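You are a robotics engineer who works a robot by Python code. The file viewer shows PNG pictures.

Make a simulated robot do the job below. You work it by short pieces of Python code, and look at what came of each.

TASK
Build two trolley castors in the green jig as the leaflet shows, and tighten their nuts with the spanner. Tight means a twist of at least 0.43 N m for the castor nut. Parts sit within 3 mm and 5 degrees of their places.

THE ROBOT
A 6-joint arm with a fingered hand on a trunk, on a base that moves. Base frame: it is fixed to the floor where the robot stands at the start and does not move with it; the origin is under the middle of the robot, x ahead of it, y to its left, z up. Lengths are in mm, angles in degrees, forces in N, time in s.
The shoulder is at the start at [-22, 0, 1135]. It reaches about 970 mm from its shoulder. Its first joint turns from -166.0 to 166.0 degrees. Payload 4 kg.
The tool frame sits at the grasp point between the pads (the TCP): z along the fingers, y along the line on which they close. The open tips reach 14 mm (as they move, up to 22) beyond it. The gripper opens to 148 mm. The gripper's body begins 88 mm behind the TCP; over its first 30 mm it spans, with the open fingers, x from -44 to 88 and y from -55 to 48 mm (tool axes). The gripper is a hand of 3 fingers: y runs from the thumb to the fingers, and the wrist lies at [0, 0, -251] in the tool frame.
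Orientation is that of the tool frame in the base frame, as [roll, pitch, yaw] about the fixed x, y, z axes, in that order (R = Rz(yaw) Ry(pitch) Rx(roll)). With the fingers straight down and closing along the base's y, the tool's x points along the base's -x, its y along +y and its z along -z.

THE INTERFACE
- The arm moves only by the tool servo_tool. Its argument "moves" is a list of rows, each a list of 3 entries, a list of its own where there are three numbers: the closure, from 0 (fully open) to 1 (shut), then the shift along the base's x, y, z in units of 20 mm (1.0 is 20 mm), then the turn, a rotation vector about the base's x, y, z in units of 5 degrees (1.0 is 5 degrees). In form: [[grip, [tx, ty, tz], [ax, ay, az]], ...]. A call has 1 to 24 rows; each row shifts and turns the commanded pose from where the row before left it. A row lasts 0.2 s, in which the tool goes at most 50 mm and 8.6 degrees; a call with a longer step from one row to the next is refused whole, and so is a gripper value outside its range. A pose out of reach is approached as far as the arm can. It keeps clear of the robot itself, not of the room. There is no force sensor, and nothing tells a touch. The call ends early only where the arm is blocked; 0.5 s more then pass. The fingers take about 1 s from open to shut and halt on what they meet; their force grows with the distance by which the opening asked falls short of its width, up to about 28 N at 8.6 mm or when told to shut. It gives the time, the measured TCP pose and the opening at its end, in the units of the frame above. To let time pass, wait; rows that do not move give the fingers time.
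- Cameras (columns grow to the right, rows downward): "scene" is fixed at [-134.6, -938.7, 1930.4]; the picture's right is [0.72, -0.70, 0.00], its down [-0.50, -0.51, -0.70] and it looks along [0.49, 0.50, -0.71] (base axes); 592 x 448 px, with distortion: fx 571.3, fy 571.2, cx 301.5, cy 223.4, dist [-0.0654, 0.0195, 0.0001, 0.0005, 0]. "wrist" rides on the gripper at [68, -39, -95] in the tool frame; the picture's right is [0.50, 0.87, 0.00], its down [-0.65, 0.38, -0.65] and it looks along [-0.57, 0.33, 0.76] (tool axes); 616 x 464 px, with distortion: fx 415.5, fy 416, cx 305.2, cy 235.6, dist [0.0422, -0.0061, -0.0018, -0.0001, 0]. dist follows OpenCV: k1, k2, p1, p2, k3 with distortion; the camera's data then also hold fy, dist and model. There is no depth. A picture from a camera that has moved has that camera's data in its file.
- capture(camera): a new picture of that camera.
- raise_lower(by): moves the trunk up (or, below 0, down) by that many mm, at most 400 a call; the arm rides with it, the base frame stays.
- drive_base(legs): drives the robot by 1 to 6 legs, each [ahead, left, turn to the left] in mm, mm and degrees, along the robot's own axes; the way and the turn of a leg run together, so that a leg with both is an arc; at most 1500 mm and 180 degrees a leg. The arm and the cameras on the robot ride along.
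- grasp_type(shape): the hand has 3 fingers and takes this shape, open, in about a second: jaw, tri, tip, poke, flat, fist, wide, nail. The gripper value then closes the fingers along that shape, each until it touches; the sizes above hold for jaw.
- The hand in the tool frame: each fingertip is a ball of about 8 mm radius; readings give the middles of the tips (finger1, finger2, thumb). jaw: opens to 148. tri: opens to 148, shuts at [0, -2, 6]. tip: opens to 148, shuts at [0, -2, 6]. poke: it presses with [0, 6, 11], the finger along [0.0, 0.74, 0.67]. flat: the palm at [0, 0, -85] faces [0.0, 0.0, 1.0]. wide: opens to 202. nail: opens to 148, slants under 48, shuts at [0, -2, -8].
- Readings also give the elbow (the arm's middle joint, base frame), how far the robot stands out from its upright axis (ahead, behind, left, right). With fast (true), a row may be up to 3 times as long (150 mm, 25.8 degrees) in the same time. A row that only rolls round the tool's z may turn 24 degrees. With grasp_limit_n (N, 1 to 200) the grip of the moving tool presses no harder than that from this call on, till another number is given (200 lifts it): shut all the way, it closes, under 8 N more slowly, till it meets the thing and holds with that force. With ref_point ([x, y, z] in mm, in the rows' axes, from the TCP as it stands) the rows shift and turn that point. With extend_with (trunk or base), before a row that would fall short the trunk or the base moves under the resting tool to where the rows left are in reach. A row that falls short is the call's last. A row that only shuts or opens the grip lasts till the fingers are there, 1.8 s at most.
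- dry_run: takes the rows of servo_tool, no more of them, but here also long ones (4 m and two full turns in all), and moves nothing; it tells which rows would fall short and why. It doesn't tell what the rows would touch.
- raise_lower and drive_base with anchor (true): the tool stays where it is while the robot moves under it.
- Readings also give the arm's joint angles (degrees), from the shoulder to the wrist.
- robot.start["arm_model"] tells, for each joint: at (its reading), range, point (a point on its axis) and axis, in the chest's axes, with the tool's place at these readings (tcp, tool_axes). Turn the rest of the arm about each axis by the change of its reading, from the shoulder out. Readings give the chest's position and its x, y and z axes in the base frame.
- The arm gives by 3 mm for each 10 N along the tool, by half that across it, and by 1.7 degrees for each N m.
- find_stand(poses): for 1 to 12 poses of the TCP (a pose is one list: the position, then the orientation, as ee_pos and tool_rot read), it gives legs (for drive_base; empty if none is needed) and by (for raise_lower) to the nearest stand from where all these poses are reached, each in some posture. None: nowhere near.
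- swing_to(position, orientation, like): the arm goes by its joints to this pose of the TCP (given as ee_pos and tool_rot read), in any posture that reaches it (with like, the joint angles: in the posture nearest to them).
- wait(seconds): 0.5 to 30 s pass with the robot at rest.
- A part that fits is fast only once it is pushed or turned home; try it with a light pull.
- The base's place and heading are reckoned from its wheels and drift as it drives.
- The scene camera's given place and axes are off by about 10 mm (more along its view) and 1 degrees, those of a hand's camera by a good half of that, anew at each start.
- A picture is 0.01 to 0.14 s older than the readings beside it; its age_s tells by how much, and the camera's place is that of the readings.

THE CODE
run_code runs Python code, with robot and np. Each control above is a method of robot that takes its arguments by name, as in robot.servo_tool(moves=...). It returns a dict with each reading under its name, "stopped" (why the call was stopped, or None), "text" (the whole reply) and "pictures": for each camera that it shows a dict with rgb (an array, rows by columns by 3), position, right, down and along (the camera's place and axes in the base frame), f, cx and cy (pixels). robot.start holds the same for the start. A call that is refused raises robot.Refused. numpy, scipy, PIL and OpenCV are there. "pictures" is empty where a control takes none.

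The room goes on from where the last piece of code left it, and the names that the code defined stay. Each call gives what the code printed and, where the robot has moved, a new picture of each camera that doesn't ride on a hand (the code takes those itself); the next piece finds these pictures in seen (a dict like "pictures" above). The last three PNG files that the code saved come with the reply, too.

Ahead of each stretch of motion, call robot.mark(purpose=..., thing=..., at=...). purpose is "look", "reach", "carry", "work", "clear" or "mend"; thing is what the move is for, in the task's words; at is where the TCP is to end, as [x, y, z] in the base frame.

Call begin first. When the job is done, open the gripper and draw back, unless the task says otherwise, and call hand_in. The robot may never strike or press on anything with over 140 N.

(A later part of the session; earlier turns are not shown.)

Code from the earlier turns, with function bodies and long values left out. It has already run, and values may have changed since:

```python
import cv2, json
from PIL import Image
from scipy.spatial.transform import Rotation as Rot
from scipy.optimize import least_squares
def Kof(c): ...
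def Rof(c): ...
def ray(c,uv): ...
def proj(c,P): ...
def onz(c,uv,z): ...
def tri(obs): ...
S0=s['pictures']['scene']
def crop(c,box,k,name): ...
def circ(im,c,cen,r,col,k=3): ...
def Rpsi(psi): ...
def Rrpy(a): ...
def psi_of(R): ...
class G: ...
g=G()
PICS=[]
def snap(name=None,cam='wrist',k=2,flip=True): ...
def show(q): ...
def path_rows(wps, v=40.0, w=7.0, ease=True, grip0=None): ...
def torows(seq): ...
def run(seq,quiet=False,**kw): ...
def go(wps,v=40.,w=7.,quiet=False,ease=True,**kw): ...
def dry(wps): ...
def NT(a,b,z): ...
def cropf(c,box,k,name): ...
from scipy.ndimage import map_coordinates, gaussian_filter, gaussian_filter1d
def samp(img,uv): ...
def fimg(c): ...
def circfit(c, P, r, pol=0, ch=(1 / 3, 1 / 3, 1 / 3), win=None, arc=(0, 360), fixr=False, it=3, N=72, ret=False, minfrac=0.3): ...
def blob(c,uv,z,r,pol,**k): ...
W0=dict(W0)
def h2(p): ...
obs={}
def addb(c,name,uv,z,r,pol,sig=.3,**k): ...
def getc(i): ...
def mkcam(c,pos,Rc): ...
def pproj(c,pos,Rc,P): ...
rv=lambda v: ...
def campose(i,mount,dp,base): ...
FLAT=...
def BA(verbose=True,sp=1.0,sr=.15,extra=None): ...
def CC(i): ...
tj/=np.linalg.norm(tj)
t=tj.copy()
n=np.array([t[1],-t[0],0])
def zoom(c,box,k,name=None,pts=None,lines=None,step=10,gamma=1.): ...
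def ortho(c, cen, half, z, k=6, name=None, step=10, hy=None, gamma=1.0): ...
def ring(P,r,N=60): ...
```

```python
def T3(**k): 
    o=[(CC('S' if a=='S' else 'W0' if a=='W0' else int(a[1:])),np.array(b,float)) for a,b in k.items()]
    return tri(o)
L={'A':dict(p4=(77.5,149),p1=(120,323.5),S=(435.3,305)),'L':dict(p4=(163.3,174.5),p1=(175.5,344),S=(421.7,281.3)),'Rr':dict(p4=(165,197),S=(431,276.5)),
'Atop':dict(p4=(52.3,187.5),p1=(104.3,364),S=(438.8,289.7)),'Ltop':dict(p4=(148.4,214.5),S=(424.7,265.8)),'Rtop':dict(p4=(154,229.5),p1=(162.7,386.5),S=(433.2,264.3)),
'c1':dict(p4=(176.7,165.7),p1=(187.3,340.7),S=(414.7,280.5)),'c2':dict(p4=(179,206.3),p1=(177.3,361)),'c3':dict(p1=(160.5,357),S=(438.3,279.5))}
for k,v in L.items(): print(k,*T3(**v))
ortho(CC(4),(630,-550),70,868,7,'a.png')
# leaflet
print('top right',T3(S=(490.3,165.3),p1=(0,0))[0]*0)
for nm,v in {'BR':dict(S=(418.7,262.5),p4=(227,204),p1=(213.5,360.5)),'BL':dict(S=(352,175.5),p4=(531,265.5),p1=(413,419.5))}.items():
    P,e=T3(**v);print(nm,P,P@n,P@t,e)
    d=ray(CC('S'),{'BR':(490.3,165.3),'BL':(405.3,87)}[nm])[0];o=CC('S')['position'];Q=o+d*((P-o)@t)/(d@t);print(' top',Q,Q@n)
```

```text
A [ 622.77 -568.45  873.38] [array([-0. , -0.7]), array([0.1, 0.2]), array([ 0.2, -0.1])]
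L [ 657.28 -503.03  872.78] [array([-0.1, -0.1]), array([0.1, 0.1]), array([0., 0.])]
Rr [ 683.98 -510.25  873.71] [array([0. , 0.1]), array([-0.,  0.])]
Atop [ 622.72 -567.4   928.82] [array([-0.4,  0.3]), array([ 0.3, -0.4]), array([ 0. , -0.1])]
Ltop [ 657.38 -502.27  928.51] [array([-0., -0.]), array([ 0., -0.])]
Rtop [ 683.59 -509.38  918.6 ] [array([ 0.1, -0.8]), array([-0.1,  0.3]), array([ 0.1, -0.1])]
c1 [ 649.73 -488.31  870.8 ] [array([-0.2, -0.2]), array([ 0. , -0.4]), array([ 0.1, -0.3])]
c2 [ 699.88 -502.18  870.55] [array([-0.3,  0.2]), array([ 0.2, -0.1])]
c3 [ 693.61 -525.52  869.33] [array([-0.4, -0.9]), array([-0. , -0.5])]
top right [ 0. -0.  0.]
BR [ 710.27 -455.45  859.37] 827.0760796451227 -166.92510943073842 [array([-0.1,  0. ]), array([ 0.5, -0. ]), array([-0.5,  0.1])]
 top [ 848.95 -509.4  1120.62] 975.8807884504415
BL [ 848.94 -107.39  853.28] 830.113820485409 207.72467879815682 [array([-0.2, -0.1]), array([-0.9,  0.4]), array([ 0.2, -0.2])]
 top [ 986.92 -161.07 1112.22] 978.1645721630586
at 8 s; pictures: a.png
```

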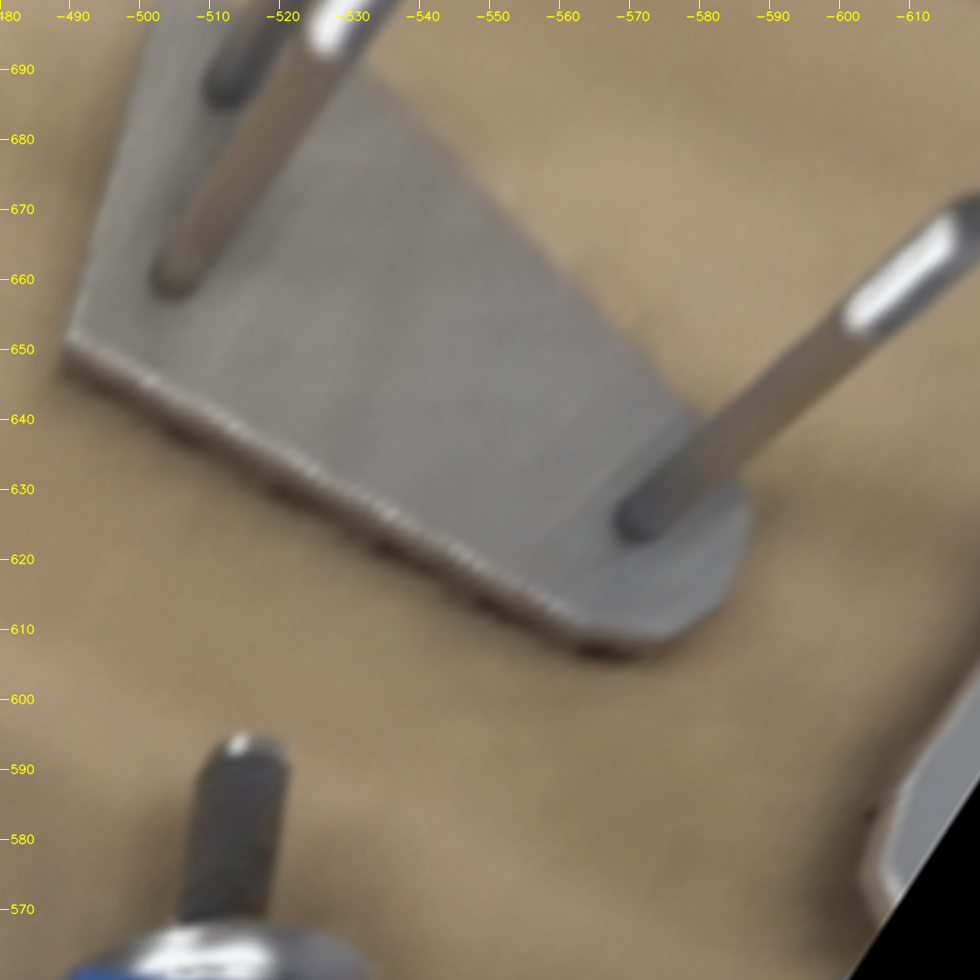

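```python
def slerp(Ra,Rb,f): return Rot.from_rotvec(f*Rot.from_matrix(Rb@Ra.T).as_rotvec()).as_matrix()@Ra
def tipsr(q=None):
    T=np.array((q or g.last)['fingertips']); return np.hypot(T[:,0],T[:,1]),T[:,2]
Pa=np.array([661,-518.6,985]); Ra=Rpsi(-97)
robot.mark(purpose='reach',thing='right fork plate',at=[661,-518.6,878])
go([((g.P+Pa)/2+[-15,0,0],slerp(g.R,Ra,.5),.25)]); c=snap('a.png'); print(c['R'].T@(c['position']-c['P']),g.last['fingertips'])
go([(Pa,Ra,.45)]); c=snap('b.png'); print(c['R'].T@(c['position']-c['P']),g.last['fingertips'],tipsr())
```

```text
t 9.7 pos [702.2, -411.5, 1047.0] psi -74.1 err [1.92 1.64 1.97] [-0.05 -0.13 -0.04] w 106.6 stop None q [13.7, 25.3, 0.0, 87.1, 2.1, 55.6, -52.0]
[ 66.72 -39.23 -93.72] [[47.5, 27.9, 7.3], [-47.9, 28.1, 7.2], [-0.2, -60.4, 7.1]]
t 11.2 pos [662.1, -518.1, 984.5] psi -96.9 err [ 1.1  0.5 -0.5] [-0.01 -0.1   0.1 ] w 82.6 stop None q [24.1, 38.5, 0.0, 74.7, 3.4, 60.4, -40.1]
[ 68.36 -38.43 -93.97] [[41.2, 23.9, 5.4], [-41.1, 24.0, 6.4], [-0.1, -49.3, 5.6]] (array([47.63, 47.59, 49.3 ]), array([5.4, 6.4, 5.6]))
at 11 s; pictures: scene, a.png, b.png
```

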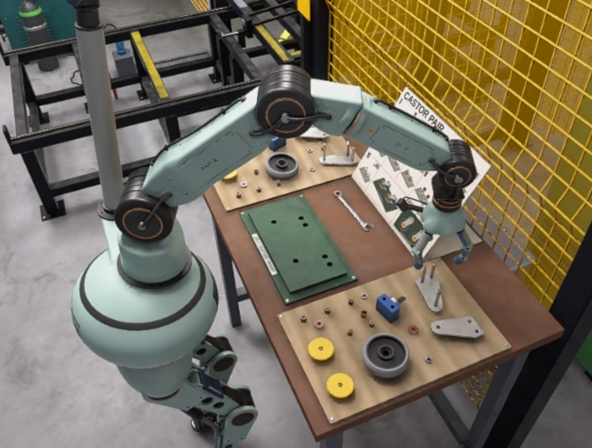

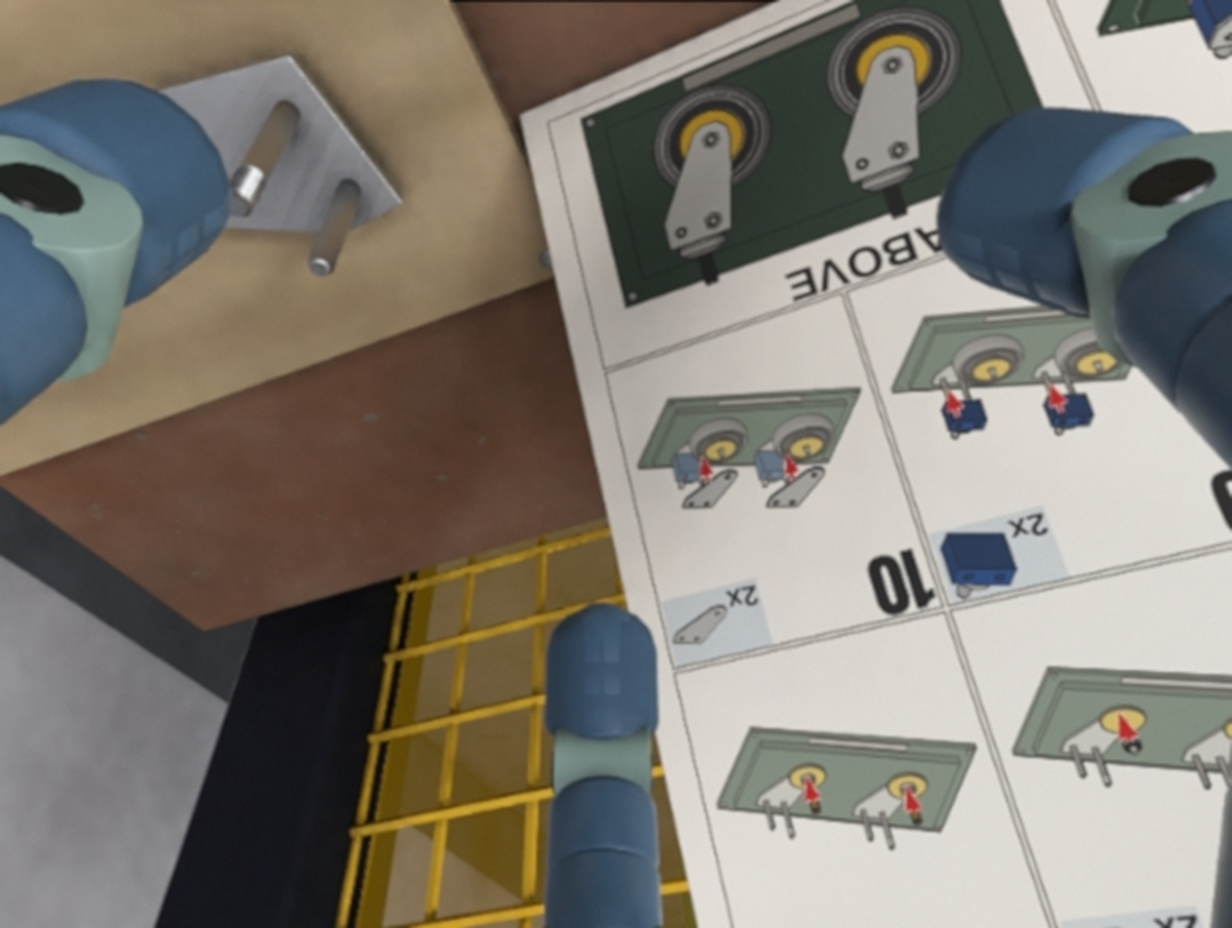

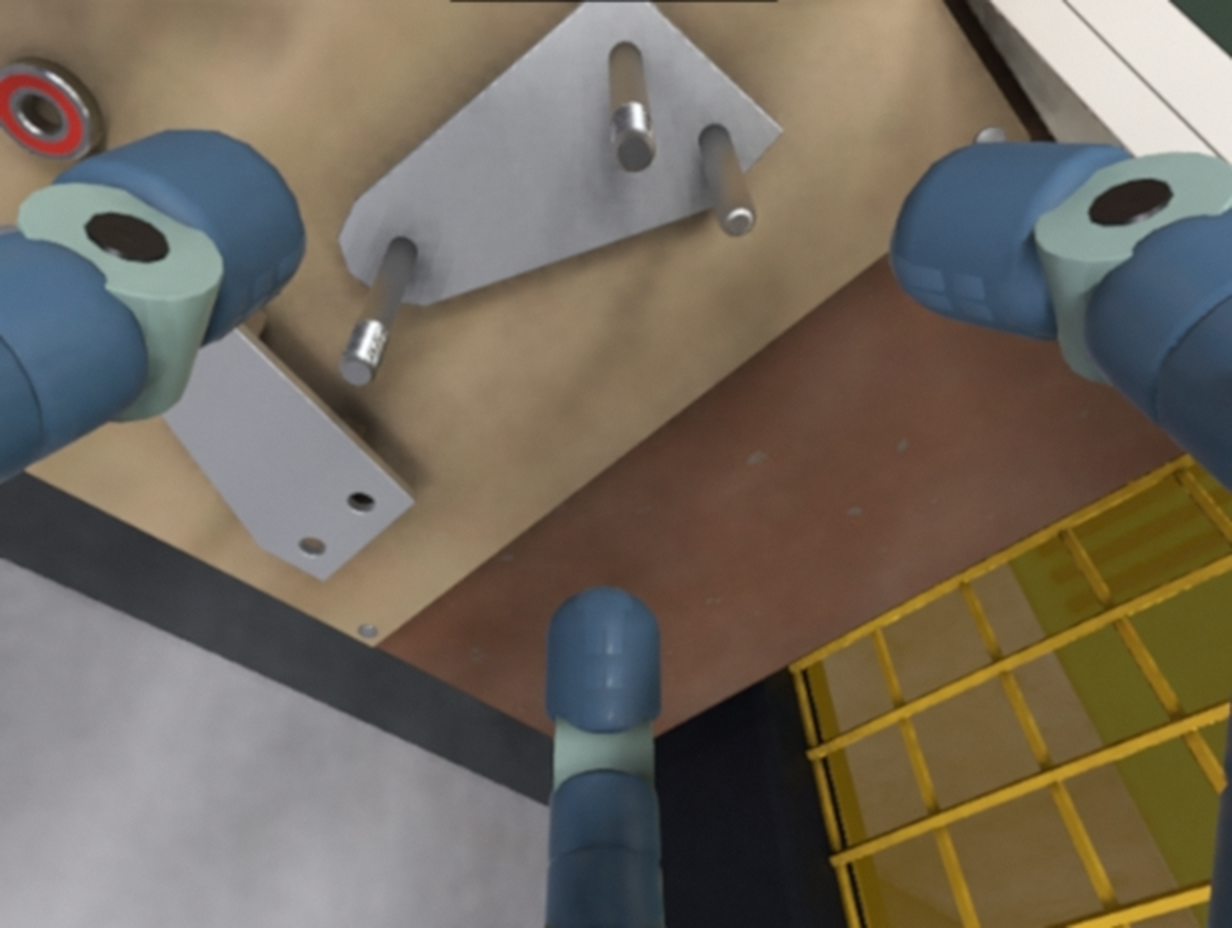

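```python
zoom(PICS[7],(160,0,400,200),6,'a.png')
zoom(PICS[6],(70,15,210,145),8,'b.png')
zoom(PICS[7],(70,150,230,330),6,'c.png')
```

```text
at 11 s; pictures: a.png, b.png, c.png
```

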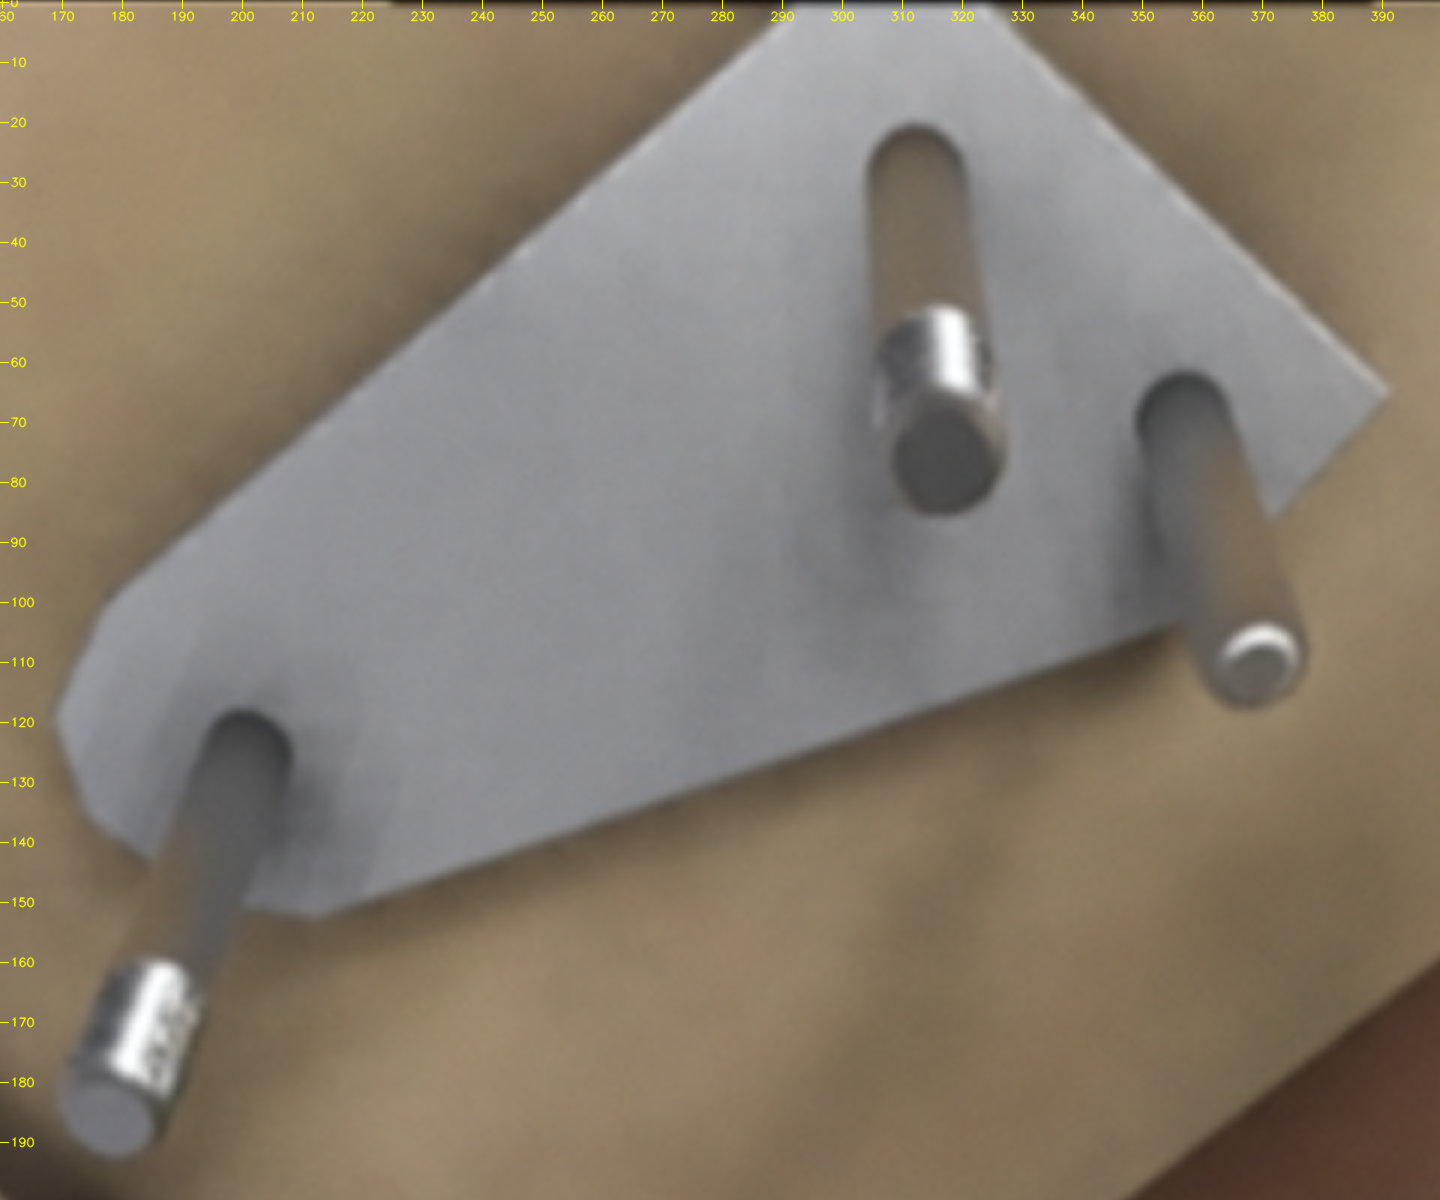

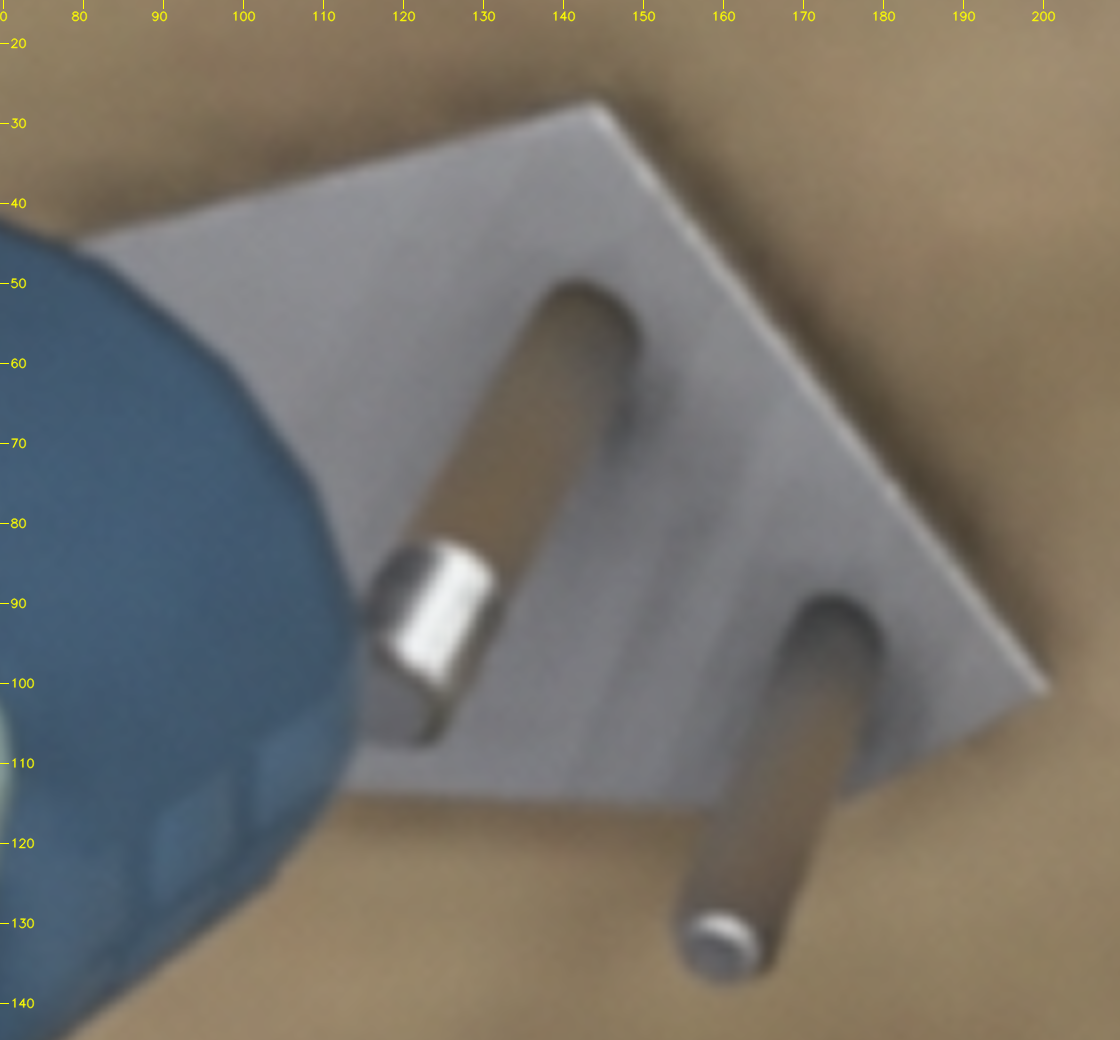

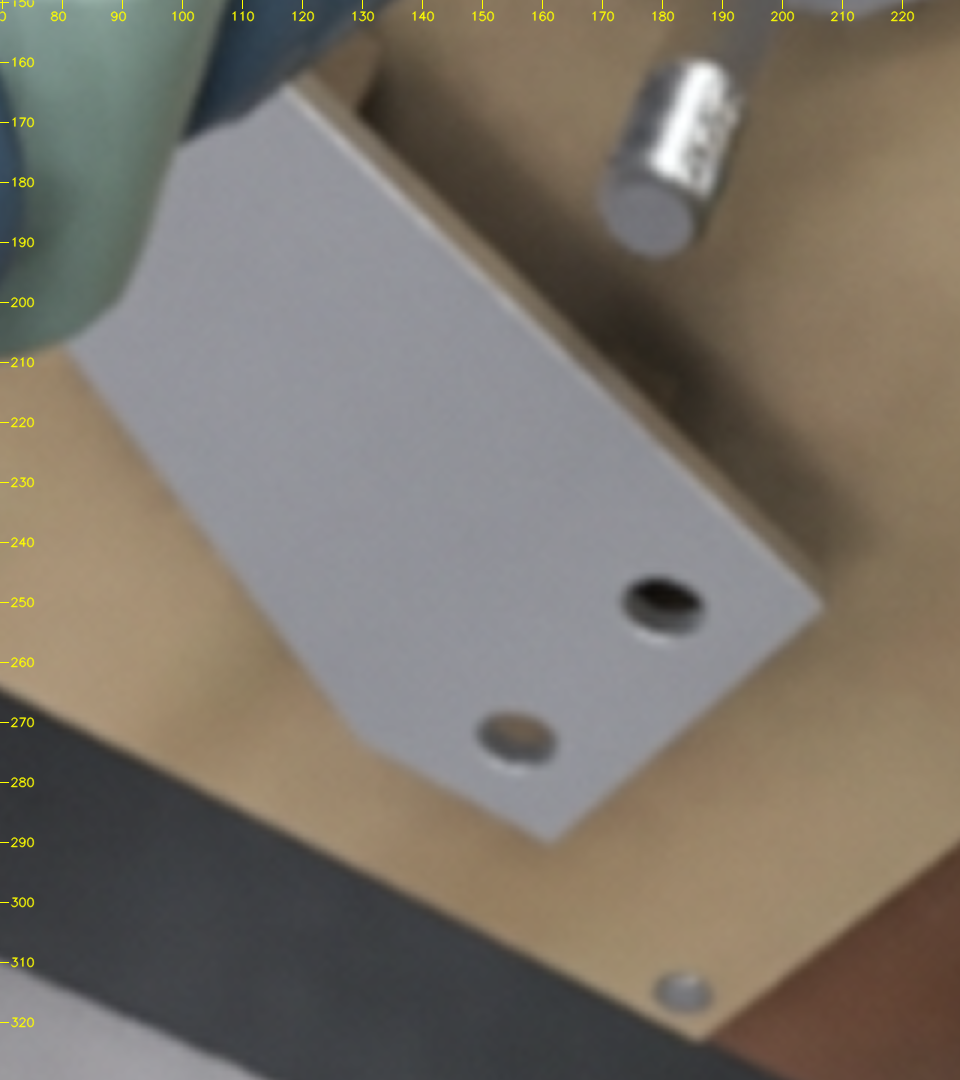

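```python
def addp(name,sig=.5,**k):
    for a,b in k.items(): obs[('S' if a=='S' else 'W0' if a=='W0' else int(a[1:]),name)]=(np.array(b,float),sig)
addp('pAt',p7=(178,186.3),p4=(52.3,187.7),p1=(104.3,364.3),S=(438.8,289.7))
addp('pLt',p7=(317.1,76.6),p4=(148.4,214.5),S=(424.7,265.8),p6=(118.7,103))
addp('pRt',p7=(368.7,111.6),p4=(154,230),p1=(162.7,386.8),S=(433.2,264.3),p6=(159.2,133.7))
addp('pc1',p4=(176.9,165.7),p1=(187.3,340.7),S=(414.5,280.5),p6=(144.4,27))
addp('pc2',p4=(179,206.3),p1=(177.3,361),p6=(201,100.8),p7=(391.5,65))
addp('pA0',sig=.7,p7=(200.2,125),p4=(77.5,149),p1=(120,323.5),S=(435.3,305))
addp('pL0',sig=.7,p7=(312.3,28.5),p4=(163.3,174.5),p1=(175.5,344),S=(421.7,281.3),p6=(142.7,56.3))
addp('pR0',sig=.7,p7=(356.8,69),p4=(165,197),S=(431,276.5),p6=(173.8,94.8))
addp('tL',p7=(180.2,250.8),S=(476.4,330.8),p1=(45,328.5))
addp('tR',p7=(155.8,272.8),S=(469.1,321),p1=(19.3,322.5))
obs[(1,'tL')]=(obs[(1,'tL')][0],1.);obs[(1,'tR')]=(obs[(1,'tR')][0],1.)
addp('rBR',p7=(183.5,315),S=(507,345.4))
addp('rBL',p4=(208.7,235.3),p1=(190.7,376),S=(438.2,259.4))
addp('leafBR',sig=.7,S=(418.7,262.7),p4=(227,204),p1=(213.5,360.5),p6=(260,58))
def ex(mo,W): return np.array([(np.linalg.norm(W['LA']-W['RA'])-150)/.3])
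BA(extra=ex)
def toolcam(c=None):
    # camera in the tool frame
    c=PICS[7]; Rc=np.array([[.5,.866,0],[-.6547,.378,-.6547],[-.567,.3273,.7559]]); u,_,vt=np.linalg.svd(Rc);Rc=u@vt
    return mkcam(c,g.camT+Rc.T@g.mount[:3],rv(g.mount[3:])@Rc)
g.camT=np.array([67.5,-39,-95.])
def ballline(c,P,r):
    d=P-c['position'];d/=np.linalg.norm(d);a=np.cross(d,[0,0,1.]);a/=np.linalg.norm(a);b=np.cross(d,a);th=np.linspace(0,2*np.pi,50)
    return proj(c,P+r*(np.outer(np.cos(th),a)+np.outer(np.sin(th),b)))
tc=toolcam(); print(tc['position'])
zoom(PICS[7],(0,0,616,464),2.5,'a.png',lines=[ballline(tc,np.array(p),8) for p in PICS[7]['tips']],step=50)
```

```text
cost 102.13502172541959 mount [-0.    5.78  5.39 -0.03 -0.96  0.09] +- [2.   2.86 3.11 0.14 0.22 0.23] base [1.26 1.52 0.01]
1 [ 0.09  0.09 -0.91  0.01  0.13 -0.03] rms 3.09 max 12.17 tL 23
4 [-0.17  0.12  0.99  0.05  0.06  0.07] rms 0.28 max 0.84 pAt 17
6 [ 0.37  0.08  0.03 -0.01 -0.06  0.02] rms 0.14 max 0.23 pc2 7
7 [-0.33 -0.35 -0.17 -0.16 -0.   -0.  ] rms 0.25 max 0.58 pA0 10
S [-7.07  5.95  1.4   1.27 -0.05 -0.23] rms 0.51 max 2.29 tR 25
W0 [ 0.1   0.02  0.05 -0.01  0.01  0.02] rms 0.05 max 0.12 jFR 9
LA [550.05 -99.54 875.79] [3.02 2.19 4.23]
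LL [ 611.21 -140.81  875.79] [2.92 2.33 4.23]
LR [ 601.01 -166.81  875.79] [2.8  2.25 4.23]
RA [ 495.29 -239.18  875.79] [2.46 2.   4.23]
RL [ 556.58 -280.37  875.79] [2.31 1.92 4.23]
RR [ 546.37 -306.4   875.79] [2.2  1.84 4.23]
jBL [683.1  -68.83 864.25] [3.69 2.9  4.28]
jBR [ 564.57 -370.07  864.25] [2.08 1.76 4.28]
jFL [521.03  -4.78 864.25] [3.66 2.79 4.28]
jFR [ 402.2  -306.6   864.25] [2.25 1.81 4.28]
leafBR [ 714.54 -453.8   861.7 ] [2.14 2.02 4.44]
pA0 [ 627.45 -565.82  874.72] [1.69 1.64 4.21]
pAt [ 627.8  -565.67  930.21] [1.69 1.59 4.07]
pL0 [ 661.84 -500.28  874.67] [1.83 1.77 4.27]
pLt [ 662.6  -500.81  929.42] [1.83 1.76 4.15]
pR0 [ 688.56 -507.55  875.28] [1.91 1.89 4.38]
pRt [ 688.83 -507.84  920.55] [1.88 1.86 4.17]
pc1 [ 653.74 -485.59  873.35] [1.84 1.75 4.25]
pc2 [ 703.73 -499.79  872.73] [1.94 1.92 4.29]
rB1 [ 533.88 -510.69  905.75] [1.53 1.45 4.1 ]
rB2 [ 538.07 -483.01  905.78] [1.6  1.5  4.11]
rBL [ 757.33 -484.34  863.02] [2.4  2.15 4.26]
rBR [ 656.54 -740.3   863.02] [1.89 2.01 4.26]
rFL [ 361.69 -328.24  863.02] [2.16 1.79 4.26]
tL [ 638.15 -667.25  866.23] [1.74 1.96 4.32]
tR [ 627.9  -658.74  898.38] [1.7  1.95 4.22]
[ 60.66 -35.05 -94.71]
at 11 s; pictures: a.png
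```

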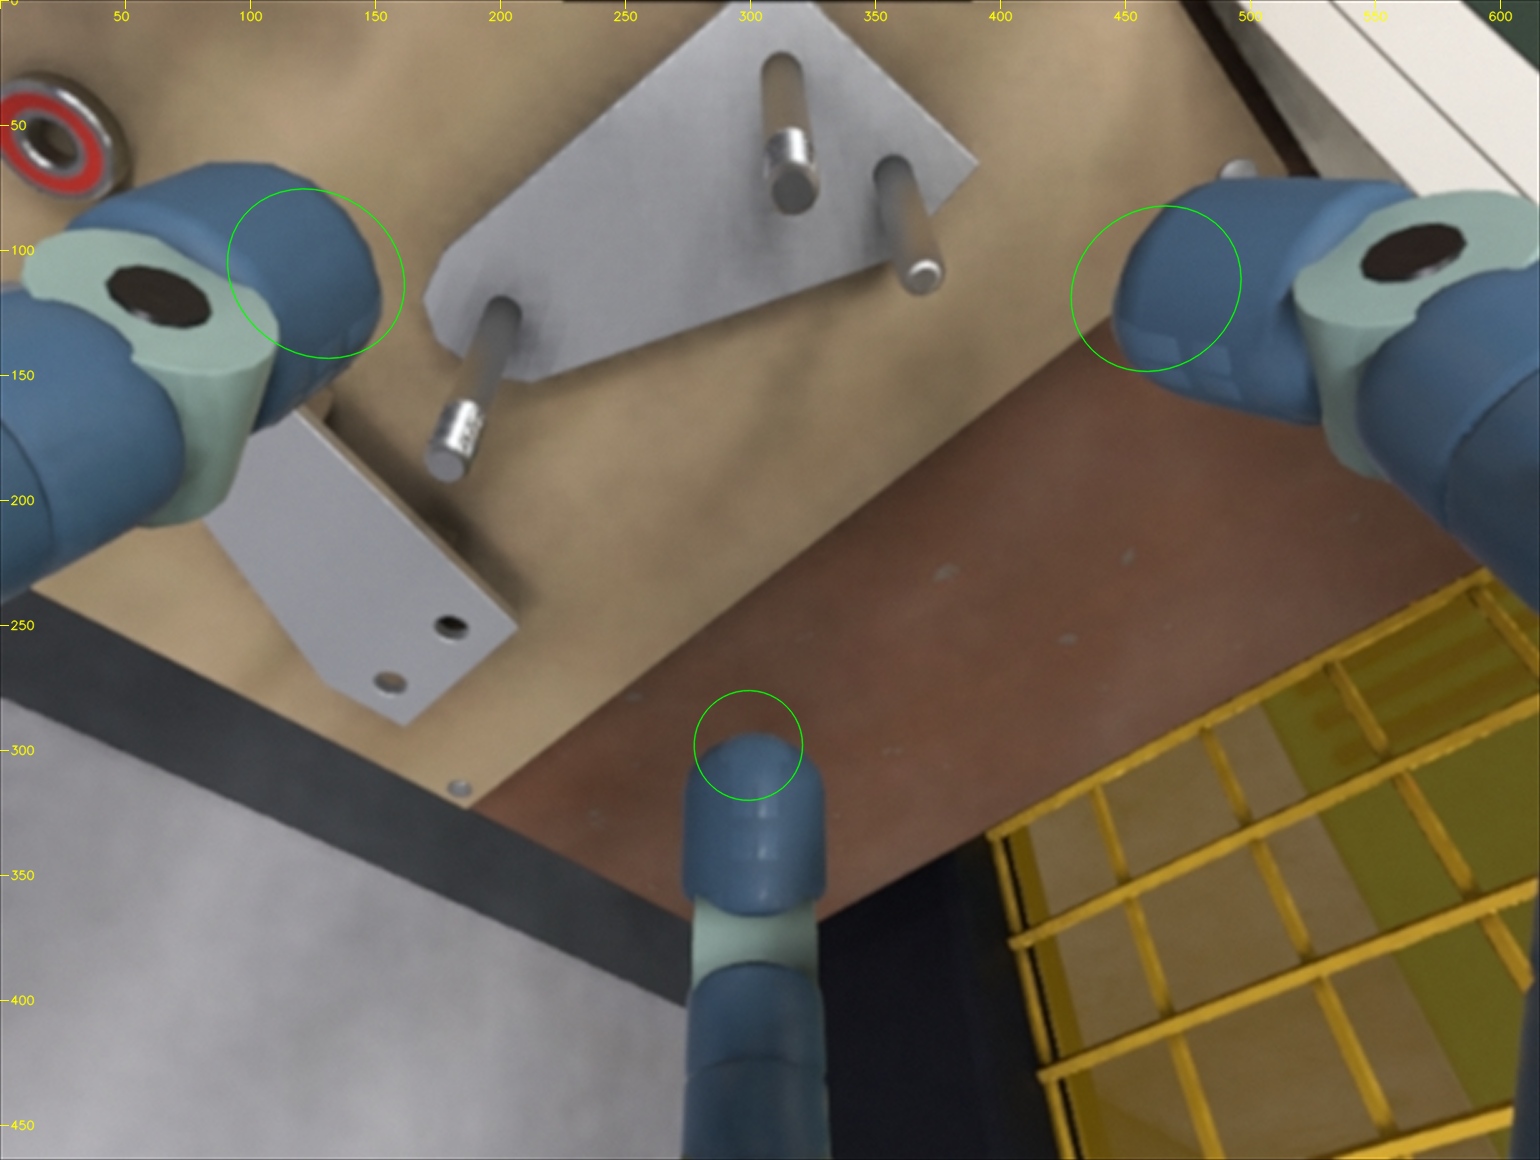

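```python
a_,b_=obs[('S','tL')],obs[('S','tR')]; obs[('S','tL')],obs[('S','tR')]=b_,a_
g.W.pop('tL');g.W.pop('tR')
BA(extra=ex,sp=.6,sr=.1)
def bluemask(c):
    f=cv2.GaussianBlur(fimg(c),(0,0),.7); return (f[...,2]-f[...,0])/(f.sum(2)+30)
ims=[]
for i in (4,6,7):
    m=bluemask(PICS[i]); ims.append(np.clip(m*600+100,0,255).astype(np.uint8))
Image.fromarray(np.hstack(ims)).save('a.png')
print([ (i,PICS[i]['tips']) for i in range(8)])
```

```text
cost 22.68656983154702 mount [ 0.24  6.5   6.18 -0.1  -0.92  0.03] +- [1.66 2.65 2.99 0.12 0.18 0.18] base [ 1.67  1.57 -0.02]
1 [ 0.09  0.01 -0.74  0.01  0.11 -0.04] rms 0.26 max 0.83 leafBR 23
4 [-0.22  0.04  0.7   0.02  0.02  0.04] rms 0.30 max 0.88 pAt 17
6 [ 0.35  0.08  0.01  0.   -0.05  0.02] rms 0.14 max 0.22 pc2 7
7 [-0.24 -0.15 -0.07 -0.1   0.02 -0.  ] rms 0.25 max 0.61 pA0 10
S [-6.77  7.36  1.77  1.24 -0.02 -0.3 ] rms 0.20 max 0.69 rBL 25
W0 [ 0.04  0.    0.08  0.   -0.01  0.01] rms 0.06 max 0.12 jFR 9
LA [551.33 -99.69 875.38] [2.44 1.8  4.13]
LL [ 612.4  -141.14  875.38] [2.39 1.91 4.13]
LR [ 602.17 -167.11  875.38] [2.29 1.84 4.13]
RA [ 496.38 -239.25  875.38] [1.99 1.64 4.13]
RL [ 557.58 -280.58  875.38] [1.86 1.54 4.13]
RR [ 547.33 -306.6   875.38] [1.77 1.47 4.13]
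jBL [684.27 -69.29 863.86] [3.17 2.5  4.19]
jBR [ 565.4  -370.3   863.86] [1.7  1.4  4.18]
jFL [522.43  -4.85 863.85] [3.04 2.46 4.19]
jFR [ 403.21 -306.52  863.85] [1.85 1.49 4.19]
leafBR [ 715.18 -454.23  861.27] [1.75 1.58 4.3 ]
pA0 [ 627.9 -566.1  874.4] [1.32 1.25 4.1 ]
pAt [ 628.29 -565.99  929.94] [1.32 1.2  3.96]
pL0 [ 662.39 -500.61  874.34] [1.46 1.36 4.15]
pLt [ 663.2  -501.25  929.07] [1.46 1.35 4.05]
pR0 [ 689.11 -507.91  874.94] [1.53 1.46 4.26]
pRt [ 689.44 -508.3   920.17] [1.51 1.43 4.06]
pc1 [ 654.31 -485.94  873.02] [1.46 1.34 4.14]
pc2 [ 704.32 -500.18  872.35] [1.56 1.47 4.16]
rB1 [ 534.49 -510.85  905.45] [1.17 1.1  4.01]
rB2 [ 538.72 -483.18  905.48] [1.25 1.15 4.02]
rBL [ 758.08 -484.91  862.45] [2.02 1.69 4.13]
rBR [ 656.77 -740.5   862.44] [1.44 1.61 4.13]
rFL [ 362.78 -328.07  862.45] [1.74 1.47 4.13]
tL [ 638.04 -650.17  882.92] [1.31 1.36 4.08]
tR [ 627.81 -676.01  883.13] [1.3  1.35 4.06]
[(0, [[71.2, 40.7, 5.9], [-70.6, 40.1, 6.6], [0.0, -82.4, 6.1]]), (1, [[71.2, 40.7, 5.9], [-70.6, 40.1, 6.6], [0.0, -82.4, 6.1]]), (2, [[71.2, 40.7, 5.9], [-70.6, 40.1, 6.6], [0.0, -82.4, 6.1]]), (3, [[71.2, 40.7, 5.9], [-70.6, 40.1, 6.6], [0.0, -82.4, 6.1]]), (4, [[71.2, 40.7, 5.9], [-70.6, 40.1, 6.6], [0.0, -82.4, 6.1]]), (5, [[71.2, 40.7, 5.9], [-70.6, 40.1, 6.6], [0.0, -82.4, 6.1]]), (6, [[47.5, 27.9, 7.3], [-47.9, 28.1, 7.2], [-0.2, -60.4, 7.1]]), (7, [[41.2, 23.9, 5.4], [-41.1, 24.0, 6.4], [-0.1, -49.3, 5.6]])]
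at 11 s; pictures: a.png
```

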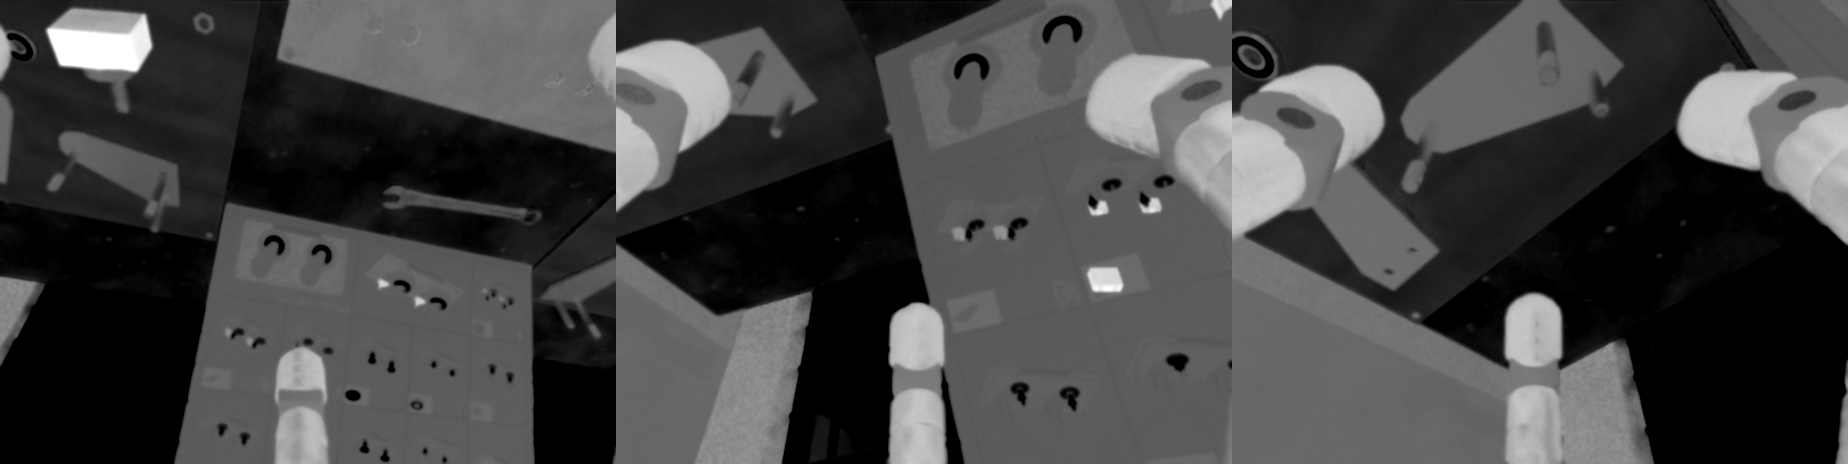

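```python
def tipcontour(c,center,rad,dirv,cosmin):
    # rays from center, find blue->not blue transition by colour gradient
    m=bluemask(c);out=[]
    a0=np.arctan2(dirv[1],dirv[0])
    for a in a0+np.linspace(-1,1,25)*np.arccos(cosmin):
        rr=np.arange(0,rad,.25);uv=np.array(center)+np.outer(rr,[np.cos(a),np.sin(a)])
        ok=(uv[:,0]>1)&(uv[:,0]<614)&(uv[:,1]>3)&(uv[:,1]<462)
        v=map_coordinates(m,[uv[:,1],uv[:,0]],order=1,mode='nearest'); j=np.where((v<.08)&ok)[0]
        if len(j)==0 or j[0]==0: continue
        j=j[0];V=samp(fimg(c),uv);D=np.linalg.norm(gaussian_filter1d(V,2,axis=0,order=1),axis=1)
        lo=max(j-10,0);j=lo+D[lo:j+10].argmax()
        if ok[j]: out.append(uv[j])
    return np.array(out)
TC=[(7,0,tipcontour(PICS[7],(490,118),70,(-1,.1),0.2)),(7,1,tipcontour(PICS[7],(302,322),50,(0,-1),.2)),(7,2,tipcontour(PICS[7],(108,110),70,(1,0),.2)),
    (4,1,tipcontour(PICS[4],(301,374),50,(0,-1),.2)),(4,0,tipcontour(PICS[4],(613,62),70,(-1,0),.3)),(1,0,tipcontour(PICS[1],(613,62),70,(-1,0),.3)),(1,1,tipcontour(PICS[1],(301,374),50,(0,-1),.2)),(1,2,tipcontour(PICS[1],(1.5,54),40,(1,0),.3))]
DIR=np.array([[.866,.5,0],[-.866,.5,0],[0,-1,0]])
def tipres(x,det=False,mount_prior=True):
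    tc=toolcam();pos=x[:3];a,rho,rz=x[3:6];out=[]
    for i,k,uv in TC:
        T=DIR[k]*{7:48.7,4:82,1:82}[i]+[0,0,6]
        B=np.array([DIR[k]/rho,np.cross([0,0,1.],DIR[k])/a,np.array([0,0,1.])/rz])
        d=ray(tc,uv)@B.T;d/=np.linalg.norm(d,axis=1)[:,None];o=(T-pos)@B.T
        out.append((np.linalg.norm(np.cross(d,o),axis=1)-1)*9/.3)
    if det: return out
    return np.concatenate(out)
for fix in (None,8,9,10):
    f=lambda x:np.r_[tipres(x),[] if fix is None else [(x[4]-fix)*100,(x[5]-fix)*100]]
    o=least_squares(f,[62,-36,-92,10,8,8],loss='soft_l1');print(fix,o.x,o.cost,[round(float(np.sqrt((e**2).mean())),1) for e in tipres(o.x,True)])
print(toolcam()['position'])
```

```text
None [ 59.09 -34.73 -86.84   9.62   8.62   7.93] 241.19304550814405 [2.9, 1.7, 5.1, 1.0, 1.6, 1.8, 0.9, 1.7]
8 [ 59.55 -35.   -87.44   9.62   8.     8.  ] 242.81092064908827 [2.7, 1.5, 5.1, 1.0, 1.8, 1.9, 0.9, 1.8]
9 [ 58.82 -34.58 -85.86   9.63   9.     9.  ] 248.30565525437794 [3.1, 1.9, 5.3, 0.9, 1.6, 1.7, 0.7, 1.6]
10 [ 58.13 -34.17 -84.25   9.7   10.    10.  ] 264.82937501221227 [3.8, 2.1, 5.7, 0.9, 1.4, 1.5, 0.7, 1.5]
[ 59.86 -34.31 -94.59]
at 11 s; pictures: none, as the robot has not moved
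```

```python
RcT=np.array([[.5,.866,0],[-.6547,.378,-.6547],[-.567,.3273,.7559]]); u_,_,vt_=np.linalg.svd(RcT);RcT=u_@vt_
g.camT=np.array([67.55,-39,-95.])
def ex(mo,W): return np.r_[(np.linalg.norm(W['LA']-W['RA'])-150)/.3,(g.camT+RcT.T@mo[:3]-[59.3,-34.9,-87.3])/.5]
BA(extra=ex,sp=.6,sr=.1)
def toolof(c):
    # tool pose from a corrected camera
    tc=toolcam(); R=Rof(c).T@Rof(tc); return c['position']-R@tc['position'],R
def givenpose(c):
    R=Rof(c).T@RcT; return c['position']-R@g.camT,R
for i in (1,4,5,6,7):
    c=PICS[i];P,R=toolof(CC(i));print(i,'cam-cmd',P-c['cmdP'],np.degrees(Rot.from_matrix(R@c['cmdR'].T).as_rotvec()),'read-cmd',c['P']-c['cmdP'],np.degrees(Rot.from_matrix(c['R']@c['cmdR'].T).as_rotvec()))
```

```text
cost 25.113000252889965 mount [-0.42  1.99 11.71 -0.12 -0.91 -0.01] +- [0.48 0.48 0.49 0.11 0.11 0.14] base [ 1.66  1.61 -0.01]
1 [ 0.18  0.06 -0.73  0.01  0.1  -0.04] rms 0.26 max 0.83 leafBR 23
4 [-0.45  0.08  0.68  0.03  0.05  0.04] rms 0.30 max 0.84 pAt 17
6 [ 0.2   0.15 -0.05  0.01 -0.04  0.01] rms 0.14 max 0.23 pc2 7
7 [ 0.05 -0.32 -0.03 -0.11  0.    0.  ] rms 0.26 max 0.60 pA0 10
S [-5.86  7.25 -5.56  1.26  0.02 -0.35] rms 0.20 max 0.65 rBL 25
W0 [ 0.04  0.01  0.14  0.   -0.03  0.01] rms 0.06 max 0.12 jFR 9
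LA [ 551.75 -100.34  868.24] [1.28 1.   1.21]
LL [ 612.76 -141.84  868.24] [1.31 1.08 1.21]
LR [ 602.51 -167.81  868.24] [1.23 1.01 1.21]
RA [ 496.71 -239.87  868.24] [1.04 0.88 1.21]
RL [ 557.83 -281.24  868.24] [0.94 0.77 1.21]
RR [ 547.56 -307.25  868.24] [0.88 0.73 1.21]
jBL [684.57 -70.08 856.74] [2.35 1.76 1.39]
jBR [ 565.54 -370.94  856.74] [1.   0.76 1.39]
jFL [522.9   -5.46 856.74] [1.98 1.91 1.39]
jFR [ 403.51 -307.07  856.74] [1.12 0.87 1.39]
leafBR [ 715.1 -454.9  854.1] [1.04 0.92 1.69]
pA0 [ 627.76 -566.62  867.3 ] [0.83 0.86 1.3 ]
pAt [ 628.11 -566.5   922.85] [0.74 0.77 1.02]
pL0 [ 662.28 -501.19  867.22] [0.8  0.79 1.38]
pLt [ 663.08 -501.85  921.95] [0.72 0.75 1.19]
pR0 [ 689.   -508.51  867.78] [0.88 0.89 1.64]
pRt [ 689.32 -508.92  913.01] [0.78 0.8  1.23]
pc1 [ 654.23 -486.54  865.89] [0.79 0.77 1.29]
pc2 [ 704.21 -500.78  865.21] [0.88 0.84 1.43]
rB1 [ 534.56 -511.42  898.31] [0.69 0.67 1.05]
rB2 [ 538.81 -483.77  898.34] [0.69 0.65 1.06]
rBL [ 757.86 -485.57  855.31] [1.41 1.   1.34]
rBR [ 656.53 -740.98  855.31] [1.14 1.4  1.34]
rFL [ 363.1  -328.59  855.31] [1.01 0.88 1.34]
tL [ 637.84 -650.68  875.79] [0.92 1.09 1.3 ]
tR [ 627.6  -676.49  875.99] [0.96 1.11 1.28]
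1 cam-cmd [2.49 1.42 0.72] [-0.    0.12  0.04] read-cmd [-0.1  0.1  0. ] [0. 0. 0.]
4 cam-cmd [ 4.08  1.48 -1.76] [0.04 0.12 0.07] read-cmd [ 2.42  2.04 -1.13] [0.08 0.01 0.01]
5 cam-cmd [ 3.78 -0.13 -0.33] [ 0.06  0.09 -0.11] read-cmd [ 2.24 -0.72 -0.76] [ 0.28  0.03 -0.2 ]
6 cam-cmd [2.14 0.99 0.55] [-0.07  0.01  0.1 ] read-cmd [1.92 1.64 1.97] [-0.05 -0.13 -0.04]
7 cam-cmd [ 1.95  0.91 -1.52] [-0.04 -0.14  0.15] read-cmd [ 1.1  0.5 -0.5] [-0.01 -0.1   0.1 ]
at 11 s; pictures: none, as the robot has not moved
```

```python
c7=CC(7)
A=(g.W['pA0']+g.W['pAt'])/2;Lp=(g.W['pL0']+g.W['pLt'])/2;Rp=(g.W['pR0']+g.W['pRt'])/2
def fit2d(src,dst):
    src=np.array(src,float)[:,:2];dst=np.array(dst,float)[:,:2];a=src-src.mean(0);b=dst-dst.mean(0)
    th=np.arctan2((a[:,0]*b[:,1]-a[:,1]*b[:,0]).sum(),(a*b).sum());R=np.array([[np.cos(th),-np.sin(th)],[np.sin(th),np.cos(th)]])
    o=dst.mean(0)-R@src.mean(0);return o,np.degrees(th),src@R.T+o-dst
STUD=np.array([[0,0,0],[72,-16,0],[72,-44,0.]])
o,th,e=fit2d(STUD,[A,Lp,Rp]);print(o,th,e)
for nm in('R','L'): print(nm,fit2d(STUD,[g.W[nm+k] for k in 'ALR']))
def Rz(a): return Rot.from_euler('z',a,degrees=True).as_matrix()
for uv in [(177.3,100.7),(169,120),(174.7,136),(184,143),(201,151),(212,152.7),(356,103.7),(391.5,65),(372,86),(290,2),(325,2)]:
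    print(uv,(Rz(th).T@(onz(c7,uv,865.6)-np.r_[o,865.6]))[:2])
for k in('pc1','pc2'):print(k,Rz(th).T@(g.W[k]-np.r_[o,865.6]))
for k,z,r_ in(('pAt',922.5,3.3),('pLt',922.3,3.3),('pRt',913,2.2)): print(k,circfit(c7,np.r_[g.W[k][:2],z],r_,ch=None,win=.8))
for k,a in (('pA0',(60,200)),('pL0',(40,180)),('pR0',(60,200))): print(k,circfit(c7,np.r_[g.W[k][:2],866],4,pol=1,arc=a,win=1.5))
```

```text
[ 627.93 -566.59] 74.64346496057578 [[-0.01 -0.03]
 [-0.26  0.12]
 [ 0.26 -0.09]]
R (array([ 496.73, -239.89]), np.float64(-21.54465293221751), array([[ 0.02, -0.02],
       [-0.  ,  0.03],
       [-0.02, -0.01]]))
L (array([ 551.76, -100.37]), np.float64(-21.639266943759417), array([[ 0.02, -0.03],
       [ 0.03,  0.04],
       [-0.04, -0.02]]))
(177.3, 100.7) [ 3.65 15.5 ]
(169, 120) [-8.37 13.98]
(174.7, 136) [-14.75   7.47]
(184, 143) [-15.35   1.67]
(201, 151) [-13.87  -7.87]
(212, 152.7) [-11.01 -13.09]
(356, 103.7) [ 59.25 -55.9 ]
(391.5, 65) [ 83.66 -55.99]
(372, 86) [ 70.73 -55.84]
(290, 2) [74.08 -1.86]
(325, 2) [ 83.65 -13.73]
pc1 [84.16 -4.16  0.29]
pc2 [ 83.66 -56.13  -0.39]
pAt (array([ 627.97, -567.09,  922.5 ]), np.float64(2.9946950672271866), np.float64(0.1007869010290382))
pLt (array([ 663.  , -501.34,  922.3 ]), np.float64(3.394519202003078), np.float64(0.32772535797924607))
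pRt (array([ 689.74, -509.27,  913.  ]), np.float64(2.27832077820948), np.float64(0.22427919327587112))
pA0 (array([ 628.04, -566.62,  866.  ]), np.float64(3.7792281240323673), np.float64(0.11213828216446808))
pL0 (array([ 662.64, -501.65,  866.  ]), np.float64(3.8097490910244556), np.float64(0.04474000617293526))
pR0 (array([ 689.52, -509.12,  866.  ]), np.float64(3.784595620061152), np.float64(0.02443225480812146))
at 11 s; pictures: none, as the robot has not moved
```

```python
def tcp(c=None):
    c=c or PICS[-1]; return toolof(CC(c['id']))
def look(name=None,k=2):
    c=snap(name,k=k); P,R=tcp(c); g.off=P-g.P
    print('pic',c['id'],'tcp',P,'off',g.off,'rot',np.degrees(Rot.from_matrix(R@g.R.T).as_rotvec()),'tips',*tipsr())
    return CC(c['id'])
g.off=tcp(PICS[7])[0]-g.P
def W_(P,psi,gr): return (np.array(P,float)-g.off,Rpsi(psi) if np.isscalar(psi) else psi,gr)
def clos(r_): return 1-(r_-8)/74.
GC=np.array([57.9,-24.1,0]); platR=(o.copy(),th)
Pg=np.r_[o,872.3]+Rz(th)@GC; print(Pg)
go([W_(Pg+[0,0,70],-96.4,clos(44)),W_(Pg,-96.4,clos(44))],v=28)
c=look('a.png')
```

```text
[ 666.5  -517.14  872.3 ]
t 12.7 pos [666.8, -519.1, 880.5] psi -96.3 err [ 2.25 -1.05  6.68] [-1.08 -0.68  0.11] w 71.6 stop None q [23.4, 47.1, 0.0, 77.2, 3.3, 48.1, -40.4]
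pic 8 tcp [ 667.47 -519.91  880.33] off [ 2.91 -1.86  6.51] rot [-1.13 -0.72  0.04] tips [44.28 41.43 43.4 ] [6.2 3.7 6.2]
at 13 s; pictures: scene, a.png
```

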